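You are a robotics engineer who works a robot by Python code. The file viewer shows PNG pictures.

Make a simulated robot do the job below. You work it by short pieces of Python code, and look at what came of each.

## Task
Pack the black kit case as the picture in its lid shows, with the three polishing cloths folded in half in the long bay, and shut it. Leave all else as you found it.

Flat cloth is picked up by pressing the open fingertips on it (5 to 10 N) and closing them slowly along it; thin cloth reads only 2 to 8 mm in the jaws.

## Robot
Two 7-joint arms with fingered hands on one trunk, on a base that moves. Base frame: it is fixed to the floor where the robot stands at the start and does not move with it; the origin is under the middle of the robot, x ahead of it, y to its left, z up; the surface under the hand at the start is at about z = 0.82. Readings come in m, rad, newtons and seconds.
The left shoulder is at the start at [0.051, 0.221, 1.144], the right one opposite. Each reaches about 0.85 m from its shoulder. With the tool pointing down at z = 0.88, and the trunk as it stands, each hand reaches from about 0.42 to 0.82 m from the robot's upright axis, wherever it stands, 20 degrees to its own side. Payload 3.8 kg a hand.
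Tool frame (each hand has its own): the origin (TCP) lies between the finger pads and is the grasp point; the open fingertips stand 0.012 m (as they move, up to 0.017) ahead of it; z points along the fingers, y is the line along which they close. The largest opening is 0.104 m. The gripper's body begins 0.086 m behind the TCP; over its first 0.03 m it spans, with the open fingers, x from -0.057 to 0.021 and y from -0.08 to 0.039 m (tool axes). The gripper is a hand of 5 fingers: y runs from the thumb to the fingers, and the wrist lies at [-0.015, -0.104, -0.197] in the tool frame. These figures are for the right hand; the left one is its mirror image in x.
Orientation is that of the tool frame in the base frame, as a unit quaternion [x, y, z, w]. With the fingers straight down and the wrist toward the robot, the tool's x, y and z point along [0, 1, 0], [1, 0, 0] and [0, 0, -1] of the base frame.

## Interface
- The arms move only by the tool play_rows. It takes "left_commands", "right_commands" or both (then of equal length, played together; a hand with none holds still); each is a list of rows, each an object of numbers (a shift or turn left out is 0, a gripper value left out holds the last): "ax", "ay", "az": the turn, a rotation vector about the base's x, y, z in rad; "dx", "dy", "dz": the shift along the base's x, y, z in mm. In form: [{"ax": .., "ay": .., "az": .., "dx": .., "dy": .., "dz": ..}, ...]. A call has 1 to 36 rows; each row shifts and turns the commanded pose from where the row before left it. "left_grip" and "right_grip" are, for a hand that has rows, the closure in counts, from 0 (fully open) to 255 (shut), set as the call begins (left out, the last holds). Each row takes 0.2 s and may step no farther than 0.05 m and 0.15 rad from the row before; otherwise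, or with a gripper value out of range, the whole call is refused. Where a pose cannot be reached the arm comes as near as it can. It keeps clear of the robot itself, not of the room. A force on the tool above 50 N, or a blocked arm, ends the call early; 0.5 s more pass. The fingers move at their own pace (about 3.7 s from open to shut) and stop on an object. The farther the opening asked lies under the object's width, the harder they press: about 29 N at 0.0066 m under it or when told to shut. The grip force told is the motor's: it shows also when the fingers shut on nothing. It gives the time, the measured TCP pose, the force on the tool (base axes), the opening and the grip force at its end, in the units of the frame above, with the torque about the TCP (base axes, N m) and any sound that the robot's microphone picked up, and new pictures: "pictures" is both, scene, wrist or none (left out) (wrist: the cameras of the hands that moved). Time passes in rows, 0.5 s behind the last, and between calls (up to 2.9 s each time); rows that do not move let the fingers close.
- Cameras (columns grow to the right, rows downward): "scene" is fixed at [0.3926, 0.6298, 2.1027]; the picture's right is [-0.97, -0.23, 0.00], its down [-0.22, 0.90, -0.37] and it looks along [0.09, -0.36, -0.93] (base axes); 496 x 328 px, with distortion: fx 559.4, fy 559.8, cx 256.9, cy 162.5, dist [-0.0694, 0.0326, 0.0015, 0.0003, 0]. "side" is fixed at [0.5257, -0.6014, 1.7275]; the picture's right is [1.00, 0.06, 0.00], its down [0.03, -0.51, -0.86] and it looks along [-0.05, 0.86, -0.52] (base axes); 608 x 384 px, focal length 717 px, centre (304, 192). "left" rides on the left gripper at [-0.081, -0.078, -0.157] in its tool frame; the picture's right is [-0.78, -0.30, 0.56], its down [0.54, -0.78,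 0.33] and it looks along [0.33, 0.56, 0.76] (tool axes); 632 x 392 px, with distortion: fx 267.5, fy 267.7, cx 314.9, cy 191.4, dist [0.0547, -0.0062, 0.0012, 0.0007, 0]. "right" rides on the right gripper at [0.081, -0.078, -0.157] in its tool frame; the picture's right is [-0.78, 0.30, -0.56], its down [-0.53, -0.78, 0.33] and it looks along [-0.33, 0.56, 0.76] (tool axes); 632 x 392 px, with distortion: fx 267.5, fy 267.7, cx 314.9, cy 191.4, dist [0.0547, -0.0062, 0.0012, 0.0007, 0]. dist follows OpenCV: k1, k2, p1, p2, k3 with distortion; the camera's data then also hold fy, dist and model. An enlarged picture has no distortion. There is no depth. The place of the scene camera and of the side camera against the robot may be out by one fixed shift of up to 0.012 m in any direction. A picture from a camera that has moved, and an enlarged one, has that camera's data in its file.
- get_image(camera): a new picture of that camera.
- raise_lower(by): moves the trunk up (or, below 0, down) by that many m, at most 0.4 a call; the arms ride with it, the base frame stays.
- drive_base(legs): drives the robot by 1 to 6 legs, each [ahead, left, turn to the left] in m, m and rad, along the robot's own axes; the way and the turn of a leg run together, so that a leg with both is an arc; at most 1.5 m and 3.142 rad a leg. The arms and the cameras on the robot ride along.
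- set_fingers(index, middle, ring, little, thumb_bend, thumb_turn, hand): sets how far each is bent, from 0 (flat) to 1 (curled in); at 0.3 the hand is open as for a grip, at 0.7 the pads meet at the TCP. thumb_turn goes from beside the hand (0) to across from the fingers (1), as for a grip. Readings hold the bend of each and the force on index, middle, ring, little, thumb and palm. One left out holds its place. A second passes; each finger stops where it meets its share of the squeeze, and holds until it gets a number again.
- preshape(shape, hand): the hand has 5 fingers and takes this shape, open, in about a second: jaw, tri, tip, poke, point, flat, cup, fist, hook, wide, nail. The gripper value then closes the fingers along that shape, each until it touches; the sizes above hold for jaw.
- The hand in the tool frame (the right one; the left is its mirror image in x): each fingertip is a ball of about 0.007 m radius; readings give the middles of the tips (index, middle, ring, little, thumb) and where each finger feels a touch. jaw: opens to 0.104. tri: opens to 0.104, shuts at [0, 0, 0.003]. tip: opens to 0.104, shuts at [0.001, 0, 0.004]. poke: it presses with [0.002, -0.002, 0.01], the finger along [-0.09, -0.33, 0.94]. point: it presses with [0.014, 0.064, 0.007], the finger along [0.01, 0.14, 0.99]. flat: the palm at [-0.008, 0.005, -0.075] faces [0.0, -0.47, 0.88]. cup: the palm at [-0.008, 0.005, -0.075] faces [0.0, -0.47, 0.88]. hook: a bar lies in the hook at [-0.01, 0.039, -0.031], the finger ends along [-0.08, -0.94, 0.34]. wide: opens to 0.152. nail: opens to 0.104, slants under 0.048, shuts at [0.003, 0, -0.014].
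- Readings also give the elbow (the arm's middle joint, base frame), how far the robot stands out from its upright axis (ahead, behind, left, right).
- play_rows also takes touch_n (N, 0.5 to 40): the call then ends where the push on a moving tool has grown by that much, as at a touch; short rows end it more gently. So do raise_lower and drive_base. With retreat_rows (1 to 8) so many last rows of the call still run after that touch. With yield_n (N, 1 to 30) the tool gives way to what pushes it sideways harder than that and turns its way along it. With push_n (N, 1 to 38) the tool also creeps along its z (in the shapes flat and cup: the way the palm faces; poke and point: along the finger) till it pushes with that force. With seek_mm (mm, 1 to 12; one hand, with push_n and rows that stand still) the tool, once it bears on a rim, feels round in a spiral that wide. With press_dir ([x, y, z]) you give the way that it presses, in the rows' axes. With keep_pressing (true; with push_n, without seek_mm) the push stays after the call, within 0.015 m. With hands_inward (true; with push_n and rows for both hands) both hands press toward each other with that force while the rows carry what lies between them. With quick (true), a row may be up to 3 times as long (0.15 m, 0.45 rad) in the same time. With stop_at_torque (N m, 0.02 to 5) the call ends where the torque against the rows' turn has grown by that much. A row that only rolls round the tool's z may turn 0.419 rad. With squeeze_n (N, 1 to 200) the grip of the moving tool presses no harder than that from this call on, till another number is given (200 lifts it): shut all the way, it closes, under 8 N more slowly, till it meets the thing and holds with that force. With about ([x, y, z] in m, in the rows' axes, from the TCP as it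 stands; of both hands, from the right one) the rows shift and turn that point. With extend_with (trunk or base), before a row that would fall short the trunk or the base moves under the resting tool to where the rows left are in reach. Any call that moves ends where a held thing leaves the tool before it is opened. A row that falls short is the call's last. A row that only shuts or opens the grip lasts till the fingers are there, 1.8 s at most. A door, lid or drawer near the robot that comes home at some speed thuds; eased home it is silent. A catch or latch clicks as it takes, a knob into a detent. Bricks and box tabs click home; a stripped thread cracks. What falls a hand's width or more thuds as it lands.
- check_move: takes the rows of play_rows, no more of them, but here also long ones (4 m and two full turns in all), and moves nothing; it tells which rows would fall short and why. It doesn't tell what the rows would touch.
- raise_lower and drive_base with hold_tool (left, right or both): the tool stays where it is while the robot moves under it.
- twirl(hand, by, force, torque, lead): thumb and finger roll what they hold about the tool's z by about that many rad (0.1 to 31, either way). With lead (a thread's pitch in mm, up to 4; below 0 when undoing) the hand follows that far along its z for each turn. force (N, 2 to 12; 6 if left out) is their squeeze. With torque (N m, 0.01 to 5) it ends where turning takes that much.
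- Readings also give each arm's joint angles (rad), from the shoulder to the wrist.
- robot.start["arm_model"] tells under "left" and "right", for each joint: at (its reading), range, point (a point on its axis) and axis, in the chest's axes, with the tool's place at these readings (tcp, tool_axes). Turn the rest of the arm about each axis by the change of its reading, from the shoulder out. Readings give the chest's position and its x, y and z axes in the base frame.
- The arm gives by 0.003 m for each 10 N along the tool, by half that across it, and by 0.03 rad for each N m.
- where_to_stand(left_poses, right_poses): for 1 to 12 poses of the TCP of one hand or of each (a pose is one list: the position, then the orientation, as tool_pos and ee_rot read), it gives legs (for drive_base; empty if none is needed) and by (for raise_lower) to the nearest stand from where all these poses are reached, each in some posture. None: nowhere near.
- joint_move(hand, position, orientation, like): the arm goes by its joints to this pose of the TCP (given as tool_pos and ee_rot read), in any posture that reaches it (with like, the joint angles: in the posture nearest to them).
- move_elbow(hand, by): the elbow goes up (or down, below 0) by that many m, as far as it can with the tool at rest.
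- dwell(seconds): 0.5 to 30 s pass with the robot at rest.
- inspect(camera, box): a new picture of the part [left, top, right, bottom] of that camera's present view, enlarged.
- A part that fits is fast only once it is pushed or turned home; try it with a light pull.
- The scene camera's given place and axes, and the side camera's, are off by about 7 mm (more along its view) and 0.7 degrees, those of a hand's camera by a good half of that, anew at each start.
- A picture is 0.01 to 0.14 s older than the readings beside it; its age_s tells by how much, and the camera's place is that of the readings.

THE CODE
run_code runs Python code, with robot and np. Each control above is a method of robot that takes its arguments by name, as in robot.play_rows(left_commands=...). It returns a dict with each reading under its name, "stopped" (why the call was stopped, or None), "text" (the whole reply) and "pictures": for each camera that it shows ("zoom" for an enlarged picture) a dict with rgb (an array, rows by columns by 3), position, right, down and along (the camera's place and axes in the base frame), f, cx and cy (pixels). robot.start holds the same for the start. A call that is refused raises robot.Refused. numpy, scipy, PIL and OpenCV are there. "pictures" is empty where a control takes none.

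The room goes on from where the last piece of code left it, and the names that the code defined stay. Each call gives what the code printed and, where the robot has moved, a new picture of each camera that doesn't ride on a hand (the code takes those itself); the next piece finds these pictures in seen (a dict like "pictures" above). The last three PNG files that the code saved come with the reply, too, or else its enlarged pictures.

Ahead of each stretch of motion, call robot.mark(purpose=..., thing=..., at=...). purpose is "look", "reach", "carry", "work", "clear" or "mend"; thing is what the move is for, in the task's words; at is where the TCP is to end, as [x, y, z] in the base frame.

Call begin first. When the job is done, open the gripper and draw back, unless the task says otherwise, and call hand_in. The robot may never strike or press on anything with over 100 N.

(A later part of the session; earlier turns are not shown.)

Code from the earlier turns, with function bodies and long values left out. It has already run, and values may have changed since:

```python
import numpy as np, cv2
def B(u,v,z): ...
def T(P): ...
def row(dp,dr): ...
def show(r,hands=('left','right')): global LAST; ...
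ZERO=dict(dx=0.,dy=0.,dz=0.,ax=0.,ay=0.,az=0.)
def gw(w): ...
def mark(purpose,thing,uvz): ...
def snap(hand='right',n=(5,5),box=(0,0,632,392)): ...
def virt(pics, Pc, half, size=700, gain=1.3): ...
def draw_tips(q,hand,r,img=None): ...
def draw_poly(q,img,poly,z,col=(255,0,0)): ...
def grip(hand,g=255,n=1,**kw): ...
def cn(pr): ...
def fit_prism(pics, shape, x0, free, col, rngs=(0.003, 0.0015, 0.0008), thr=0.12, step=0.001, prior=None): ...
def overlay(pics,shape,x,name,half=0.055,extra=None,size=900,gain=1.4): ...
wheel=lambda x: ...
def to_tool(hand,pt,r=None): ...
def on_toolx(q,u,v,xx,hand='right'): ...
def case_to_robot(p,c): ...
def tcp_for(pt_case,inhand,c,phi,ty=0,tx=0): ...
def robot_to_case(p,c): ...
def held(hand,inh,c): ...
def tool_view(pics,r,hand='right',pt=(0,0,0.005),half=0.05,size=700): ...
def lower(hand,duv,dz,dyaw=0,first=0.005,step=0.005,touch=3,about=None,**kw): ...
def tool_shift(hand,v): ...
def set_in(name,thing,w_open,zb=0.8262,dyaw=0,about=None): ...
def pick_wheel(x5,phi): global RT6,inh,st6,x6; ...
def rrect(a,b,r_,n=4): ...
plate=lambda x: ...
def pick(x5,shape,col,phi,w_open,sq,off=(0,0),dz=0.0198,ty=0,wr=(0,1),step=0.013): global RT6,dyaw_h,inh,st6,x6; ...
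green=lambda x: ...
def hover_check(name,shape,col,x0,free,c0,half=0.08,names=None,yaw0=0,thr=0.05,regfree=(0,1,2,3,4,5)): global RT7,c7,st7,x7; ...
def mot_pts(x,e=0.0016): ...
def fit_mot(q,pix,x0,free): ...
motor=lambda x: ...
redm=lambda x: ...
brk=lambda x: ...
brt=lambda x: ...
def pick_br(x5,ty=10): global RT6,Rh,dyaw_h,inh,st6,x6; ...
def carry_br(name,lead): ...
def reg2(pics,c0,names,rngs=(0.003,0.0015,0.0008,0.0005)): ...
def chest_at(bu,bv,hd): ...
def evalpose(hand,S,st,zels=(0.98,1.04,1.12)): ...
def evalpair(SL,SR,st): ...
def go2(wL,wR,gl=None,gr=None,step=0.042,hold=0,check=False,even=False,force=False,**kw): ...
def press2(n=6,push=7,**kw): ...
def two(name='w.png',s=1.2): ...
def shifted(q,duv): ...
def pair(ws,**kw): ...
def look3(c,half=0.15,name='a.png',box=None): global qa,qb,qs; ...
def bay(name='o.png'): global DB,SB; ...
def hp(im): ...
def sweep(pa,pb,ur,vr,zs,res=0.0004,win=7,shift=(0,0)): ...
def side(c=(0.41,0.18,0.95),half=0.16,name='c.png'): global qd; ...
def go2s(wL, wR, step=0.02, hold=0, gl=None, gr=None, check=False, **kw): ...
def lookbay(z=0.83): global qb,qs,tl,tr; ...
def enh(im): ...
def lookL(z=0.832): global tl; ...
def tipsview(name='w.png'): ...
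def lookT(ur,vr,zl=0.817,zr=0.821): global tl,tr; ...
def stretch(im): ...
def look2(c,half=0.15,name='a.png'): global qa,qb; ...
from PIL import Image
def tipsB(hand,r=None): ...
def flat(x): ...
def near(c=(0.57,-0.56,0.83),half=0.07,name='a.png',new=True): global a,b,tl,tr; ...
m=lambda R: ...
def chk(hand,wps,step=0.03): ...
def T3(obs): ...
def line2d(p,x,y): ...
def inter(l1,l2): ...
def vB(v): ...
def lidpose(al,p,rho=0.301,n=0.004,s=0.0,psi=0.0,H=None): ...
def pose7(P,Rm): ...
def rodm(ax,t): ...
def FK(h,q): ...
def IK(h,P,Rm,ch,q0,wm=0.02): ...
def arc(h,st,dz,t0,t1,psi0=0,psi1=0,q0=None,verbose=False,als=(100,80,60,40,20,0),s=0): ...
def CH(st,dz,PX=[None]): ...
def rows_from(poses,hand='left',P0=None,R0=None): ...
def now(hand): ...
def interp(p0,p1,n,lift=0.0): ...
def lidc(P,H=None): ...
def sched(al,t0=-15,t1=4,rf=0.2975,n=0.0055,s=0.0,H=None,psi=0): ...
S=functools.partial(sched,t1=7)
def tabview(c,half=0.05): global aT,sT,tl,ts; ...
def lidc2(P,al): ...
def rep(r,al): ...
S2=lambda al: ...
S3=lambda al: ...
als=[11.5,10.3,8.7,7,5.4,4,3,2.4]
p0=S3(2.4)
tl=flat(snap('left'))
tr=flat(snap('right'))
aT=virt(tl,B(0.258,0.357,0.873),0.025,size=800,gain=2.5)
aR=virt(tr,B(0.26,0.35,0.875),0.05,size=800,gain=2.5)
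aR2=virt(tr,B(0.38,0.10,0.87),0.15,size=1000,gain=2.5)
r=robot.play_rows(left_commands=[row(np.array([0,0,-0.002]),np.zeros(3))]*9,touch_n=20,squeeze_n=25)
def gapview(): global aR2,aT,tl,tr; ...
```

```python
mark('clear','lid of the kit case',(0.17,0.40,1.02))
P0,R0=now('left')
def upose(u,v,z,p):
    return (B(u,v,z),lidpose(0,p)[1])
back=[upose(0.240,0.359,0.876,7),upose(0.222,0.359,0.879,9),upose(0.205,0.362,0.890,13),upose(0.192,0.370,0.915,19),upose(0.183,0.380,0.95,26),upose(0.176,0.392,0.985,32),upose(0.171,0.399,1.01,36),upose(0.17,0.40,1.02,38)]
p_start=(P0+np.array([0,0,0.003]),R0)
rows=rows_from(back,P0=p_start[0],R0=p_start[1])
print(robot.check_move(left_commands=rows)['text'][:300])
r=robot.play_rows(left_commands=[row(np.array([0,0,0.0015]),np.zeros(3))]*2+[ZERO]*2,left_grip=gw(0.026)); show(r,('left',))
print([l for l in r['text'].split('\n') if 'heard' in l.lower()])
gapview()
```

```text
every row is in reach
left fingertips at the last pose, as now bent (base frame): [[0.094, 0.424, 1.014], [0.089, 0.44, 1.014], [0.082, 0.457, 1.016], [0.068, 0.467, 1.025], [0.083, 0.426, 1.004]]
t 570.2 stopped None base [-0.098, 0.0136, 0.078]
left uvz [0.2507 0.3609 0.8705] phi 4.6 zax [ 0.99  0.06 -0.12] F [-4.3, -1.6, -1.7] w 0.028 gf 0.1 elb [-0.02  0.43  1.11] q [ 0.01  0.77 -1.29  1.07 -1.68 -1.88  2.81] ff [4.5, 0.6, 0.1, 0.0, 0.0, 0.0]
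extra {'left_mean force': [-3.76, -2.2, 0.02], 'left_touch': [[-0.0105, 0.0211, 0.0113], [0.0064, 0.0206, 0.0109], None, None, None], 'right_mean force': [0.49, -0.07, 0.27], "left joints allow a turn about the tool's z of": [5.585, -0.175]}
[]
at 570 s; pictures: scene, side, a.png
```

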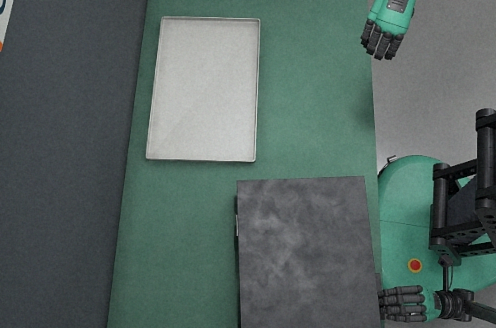

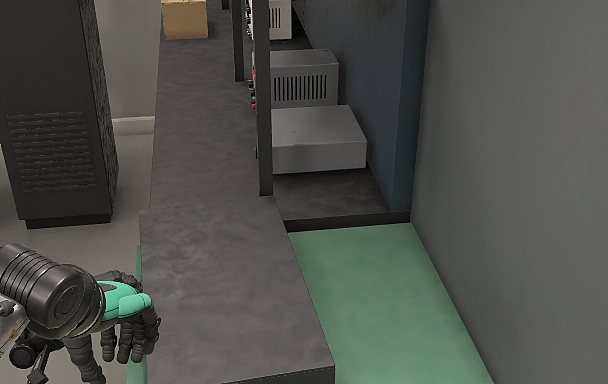

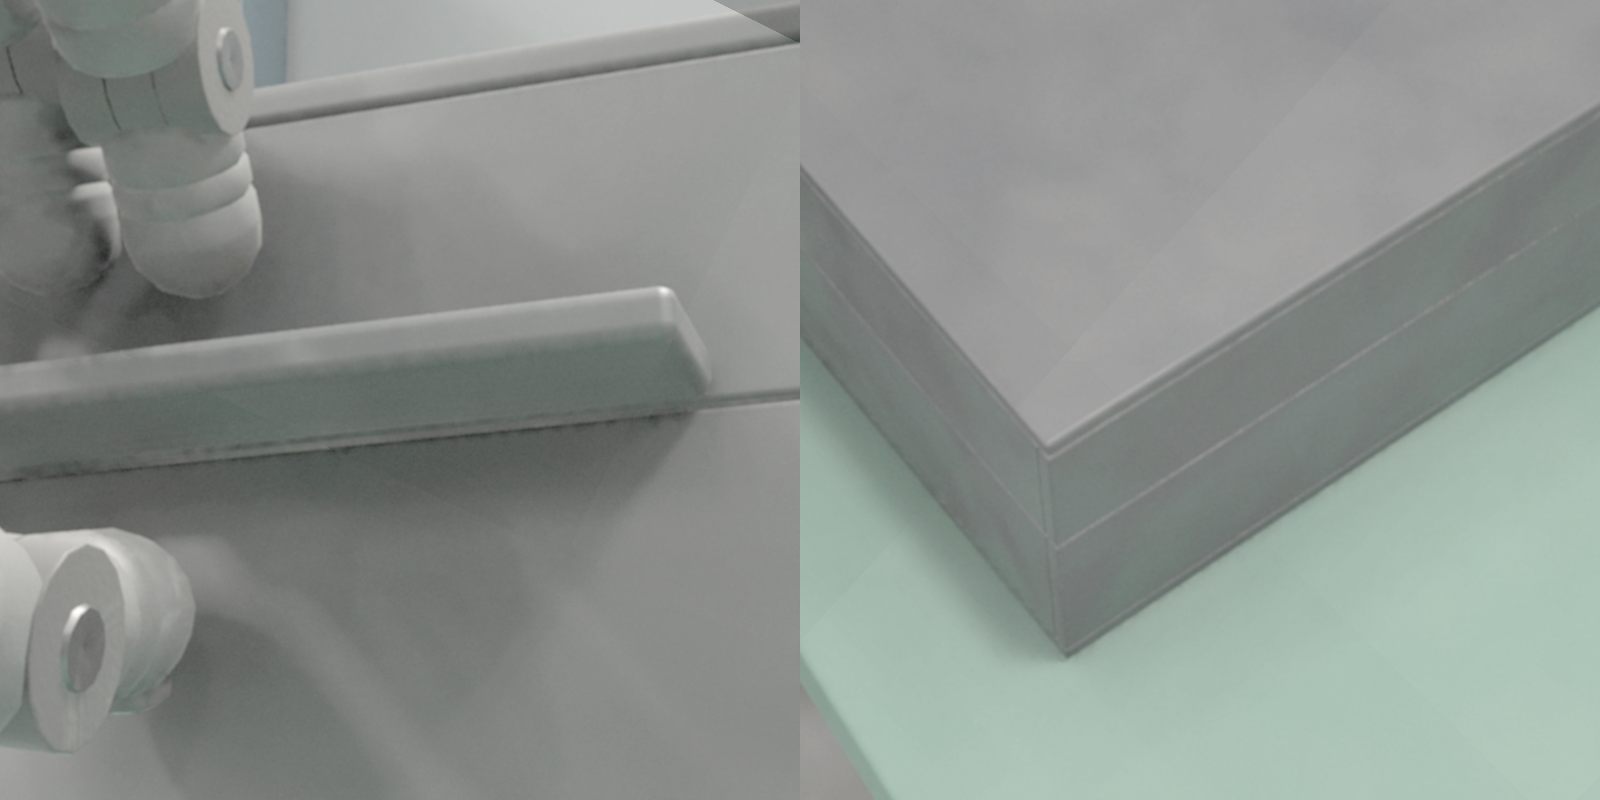

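```python
back=[upose(0.241,0.360,0.8715,7),upose(0.223,0.359,0.873,8),upose(0.206,0.361,0.884,12),upose(0.193,0.369,0.910,18),upose(0.183,0.380,0.947,25),upose(0.176,0.392,0.983,31),upose(0.171,0.399,1.01,36),upose(0.17,0.40,1.02,38)]
rows=rows_from(back)
print(robot.check_move(left_commands=rows)['text'][:40])
r=robot.play_rows(left_commands=rows[:3]); show(r,('left',))
r=robot.play_rows(left_commands=rows[3:]+[ZERO]*3,right_commands=[ZERO]*8,left_grip=0,right_grip=0); show(r)
print([l for l in r['text'].split('\n') if 'heard' in l.lower()])
two('w.png')
tr=flat(snap('right')); aR2=virt(tr,B(0.38,0.25,0.87),0.3,size=1000,gain=2.0); Image.fromarray(aR2['rgb'].astype(np.uint8)).save('a.png')
s_now=robot.get_image(camera='scene')['pictures']['scene']['rgb']; s0=robot.start['pictures']['scene']['rgb']
d_now=robot.get_image(camera='side')['pictures']['side']['rgb']; d0=robot.start['pictures']['side']['rgb']
top=np.hstack([np.array(Image.fromarray(x).resize((800,529))) for x in (s0,s_now)]); bot=np.hstack([np.array(Image.fromarray(x).resize((800,505))) for x in (d0,d_now)])
Image.fromarray(np.vstack([top,bot])).save('b.png')
```

```text
every row is in reach
left fingertips at
t 571.3 stopped None base [-0.0979, 0.0136, 0.078]
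left uvz [0.2088 0.361  0.8846] phi 4.0 zax [ 0.97  0.07 -0.21] F [0.9, 0.0, 0.0] w 0.0266 gf 0.0 elb [-0.05  0.46  1.13] q [-0.15  0.9  -1.23  1.33 -1.71 -1.86  2.69] ff [0.0, 0.0, 0.0, 0.1, 0.0, 0.0]
extra {"left joints allow a turn about the tool's z of": [5.411, -0.349]}
t 572.9 stopped None base [-0.0979, 0.0136, 0.078]
left uvz [0.1728 0.3995 1.0204] phi 3.9 zax [ 0.78  0.06 -0.62] F [0.5, -0.2, -0.3] w 0.1014 gf 0.1 elb [-0.    0.54  1.35] q [-0.35  1.74 -1.27  2.29 -1.37 -1.74  2.61] ff [0.0, 0.0, 0.1, 0.0, 0.1, 0.1]
right uvz [ 0.2688 -0.0993  1.1515] phi 70.3 zax [ 0.01  0.   -1.  ] F [0.9, 0.0, 0.4] w 0.0968 gf 0.1 elb [ 0.03 -0.43  1.25] q [ 1.    0.93 -0.89  2.1   1.58 -1.28 -0.33] ff [0.0, 0.1, 0.0, 0.1, 0.0, 0.0]
extra {'left_mean force': [0.66, -0.23, -0.03], 'right_mean force': [0.8, 0.08, 0.43], "left joints allow a turn about the tool's z of": [2.618, -0.698], "right joints allow a turn about the tool's z of": [2.967, -2.967]}
[]
at 577 s; pictures: scene, side, w.png, a.png, b.png
```

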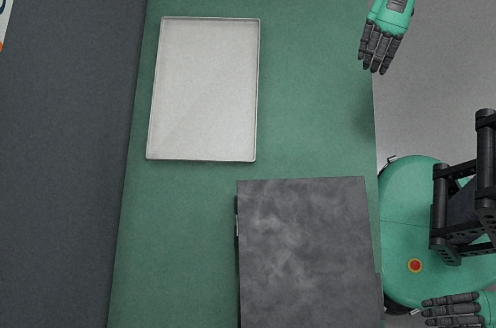

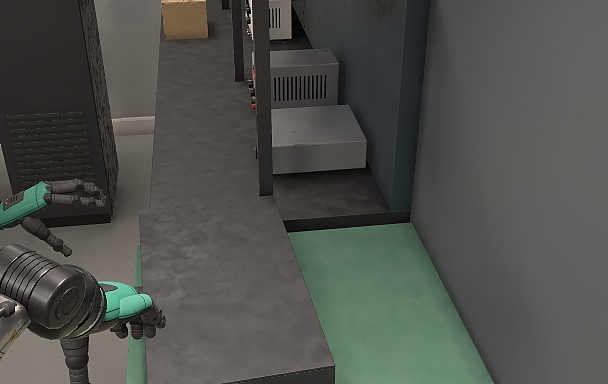

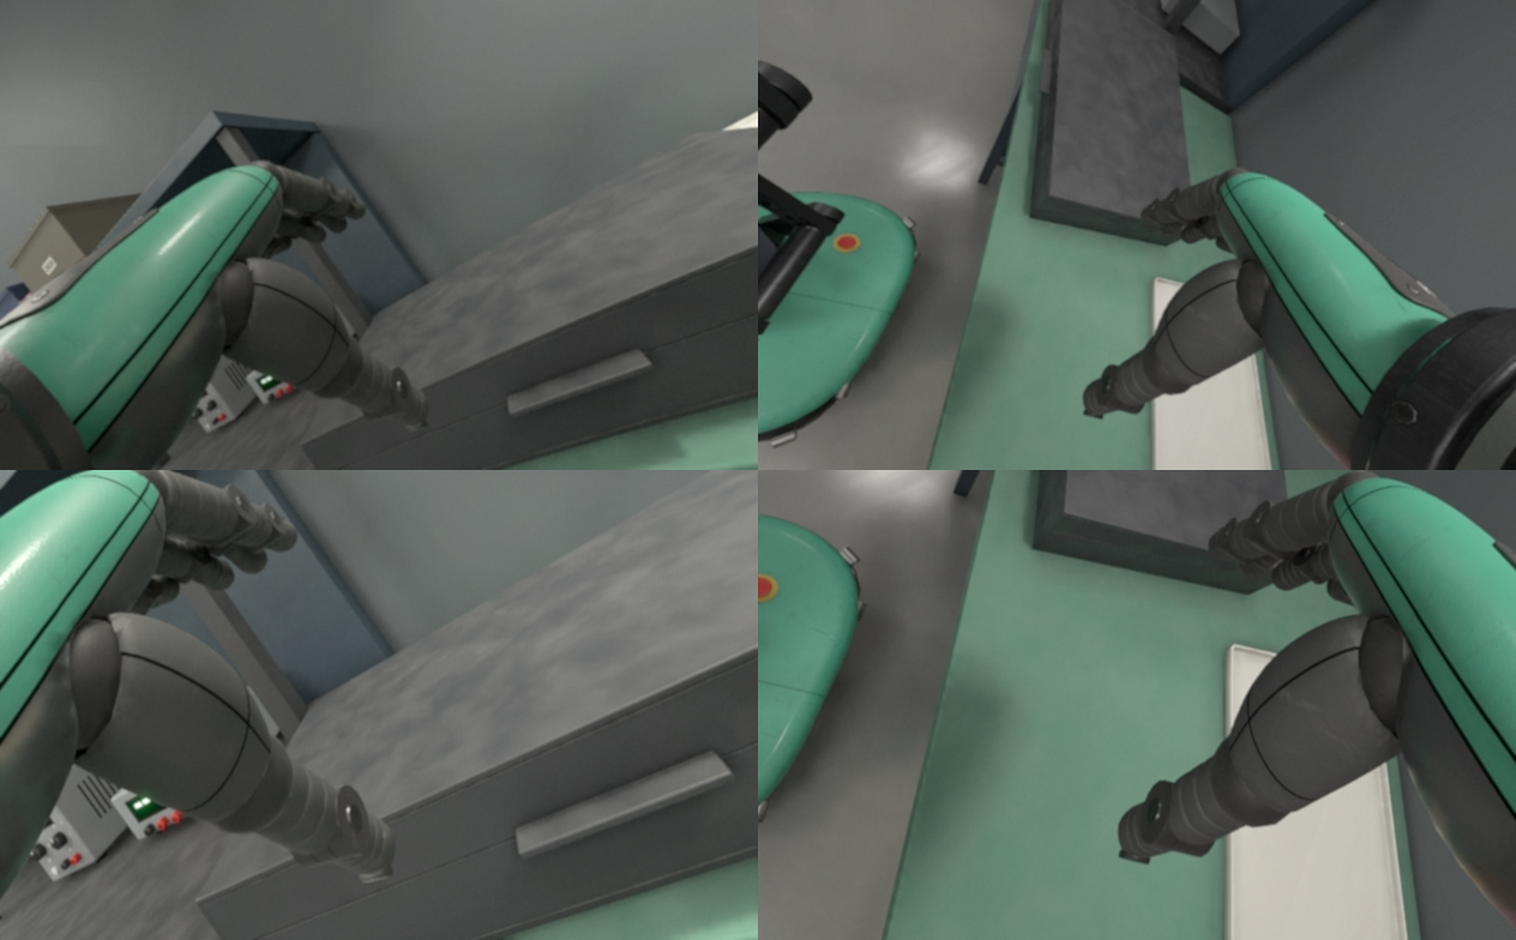

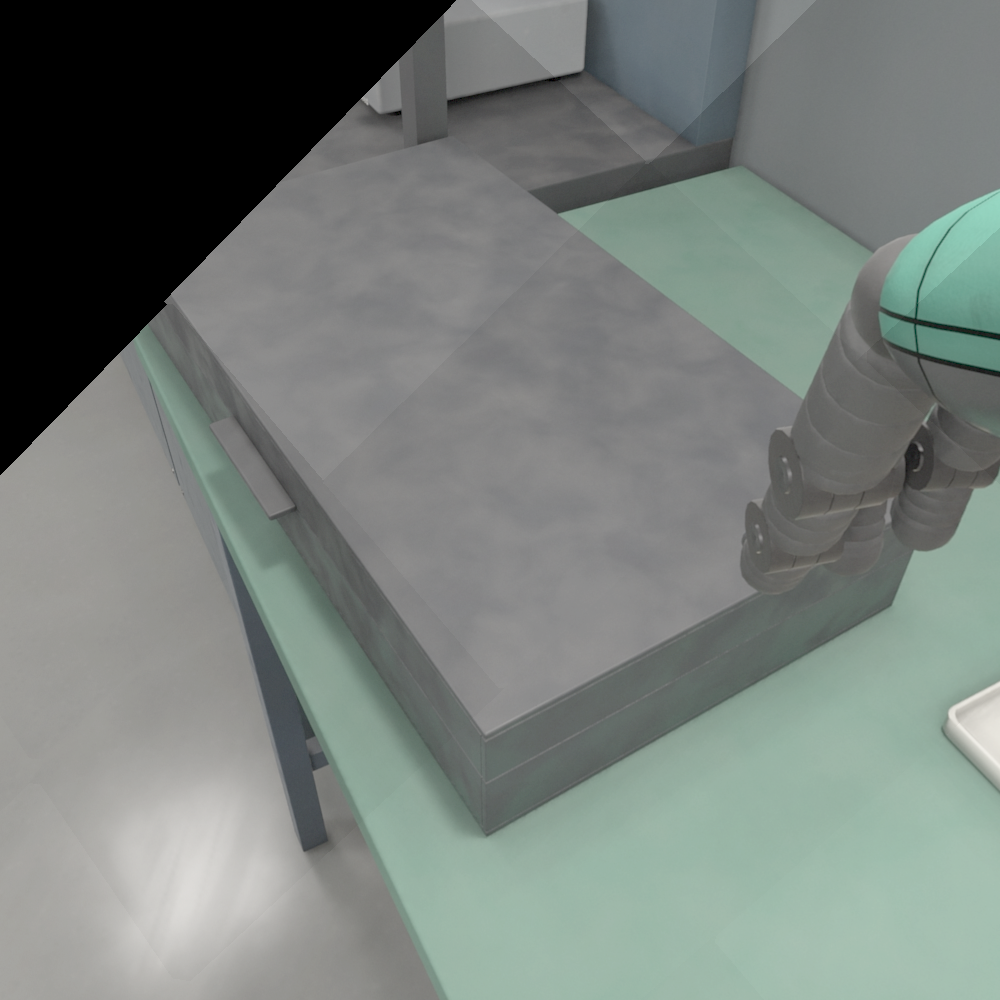

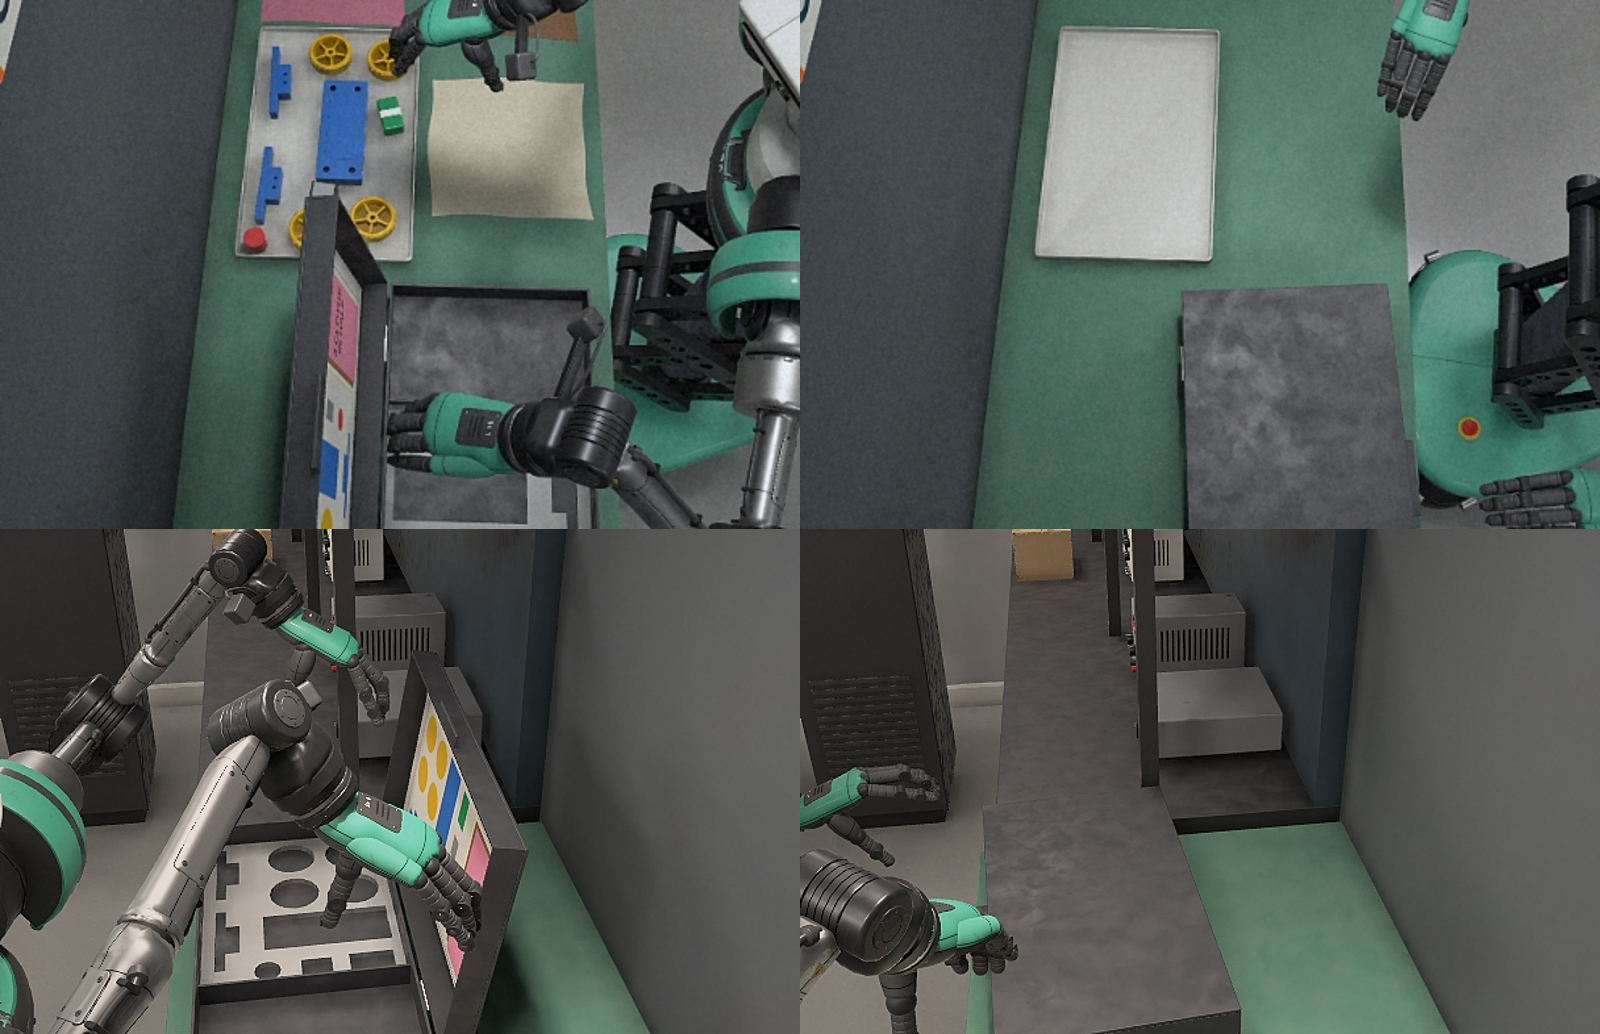

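Request:
hand_in()

```text
Handed in.
```

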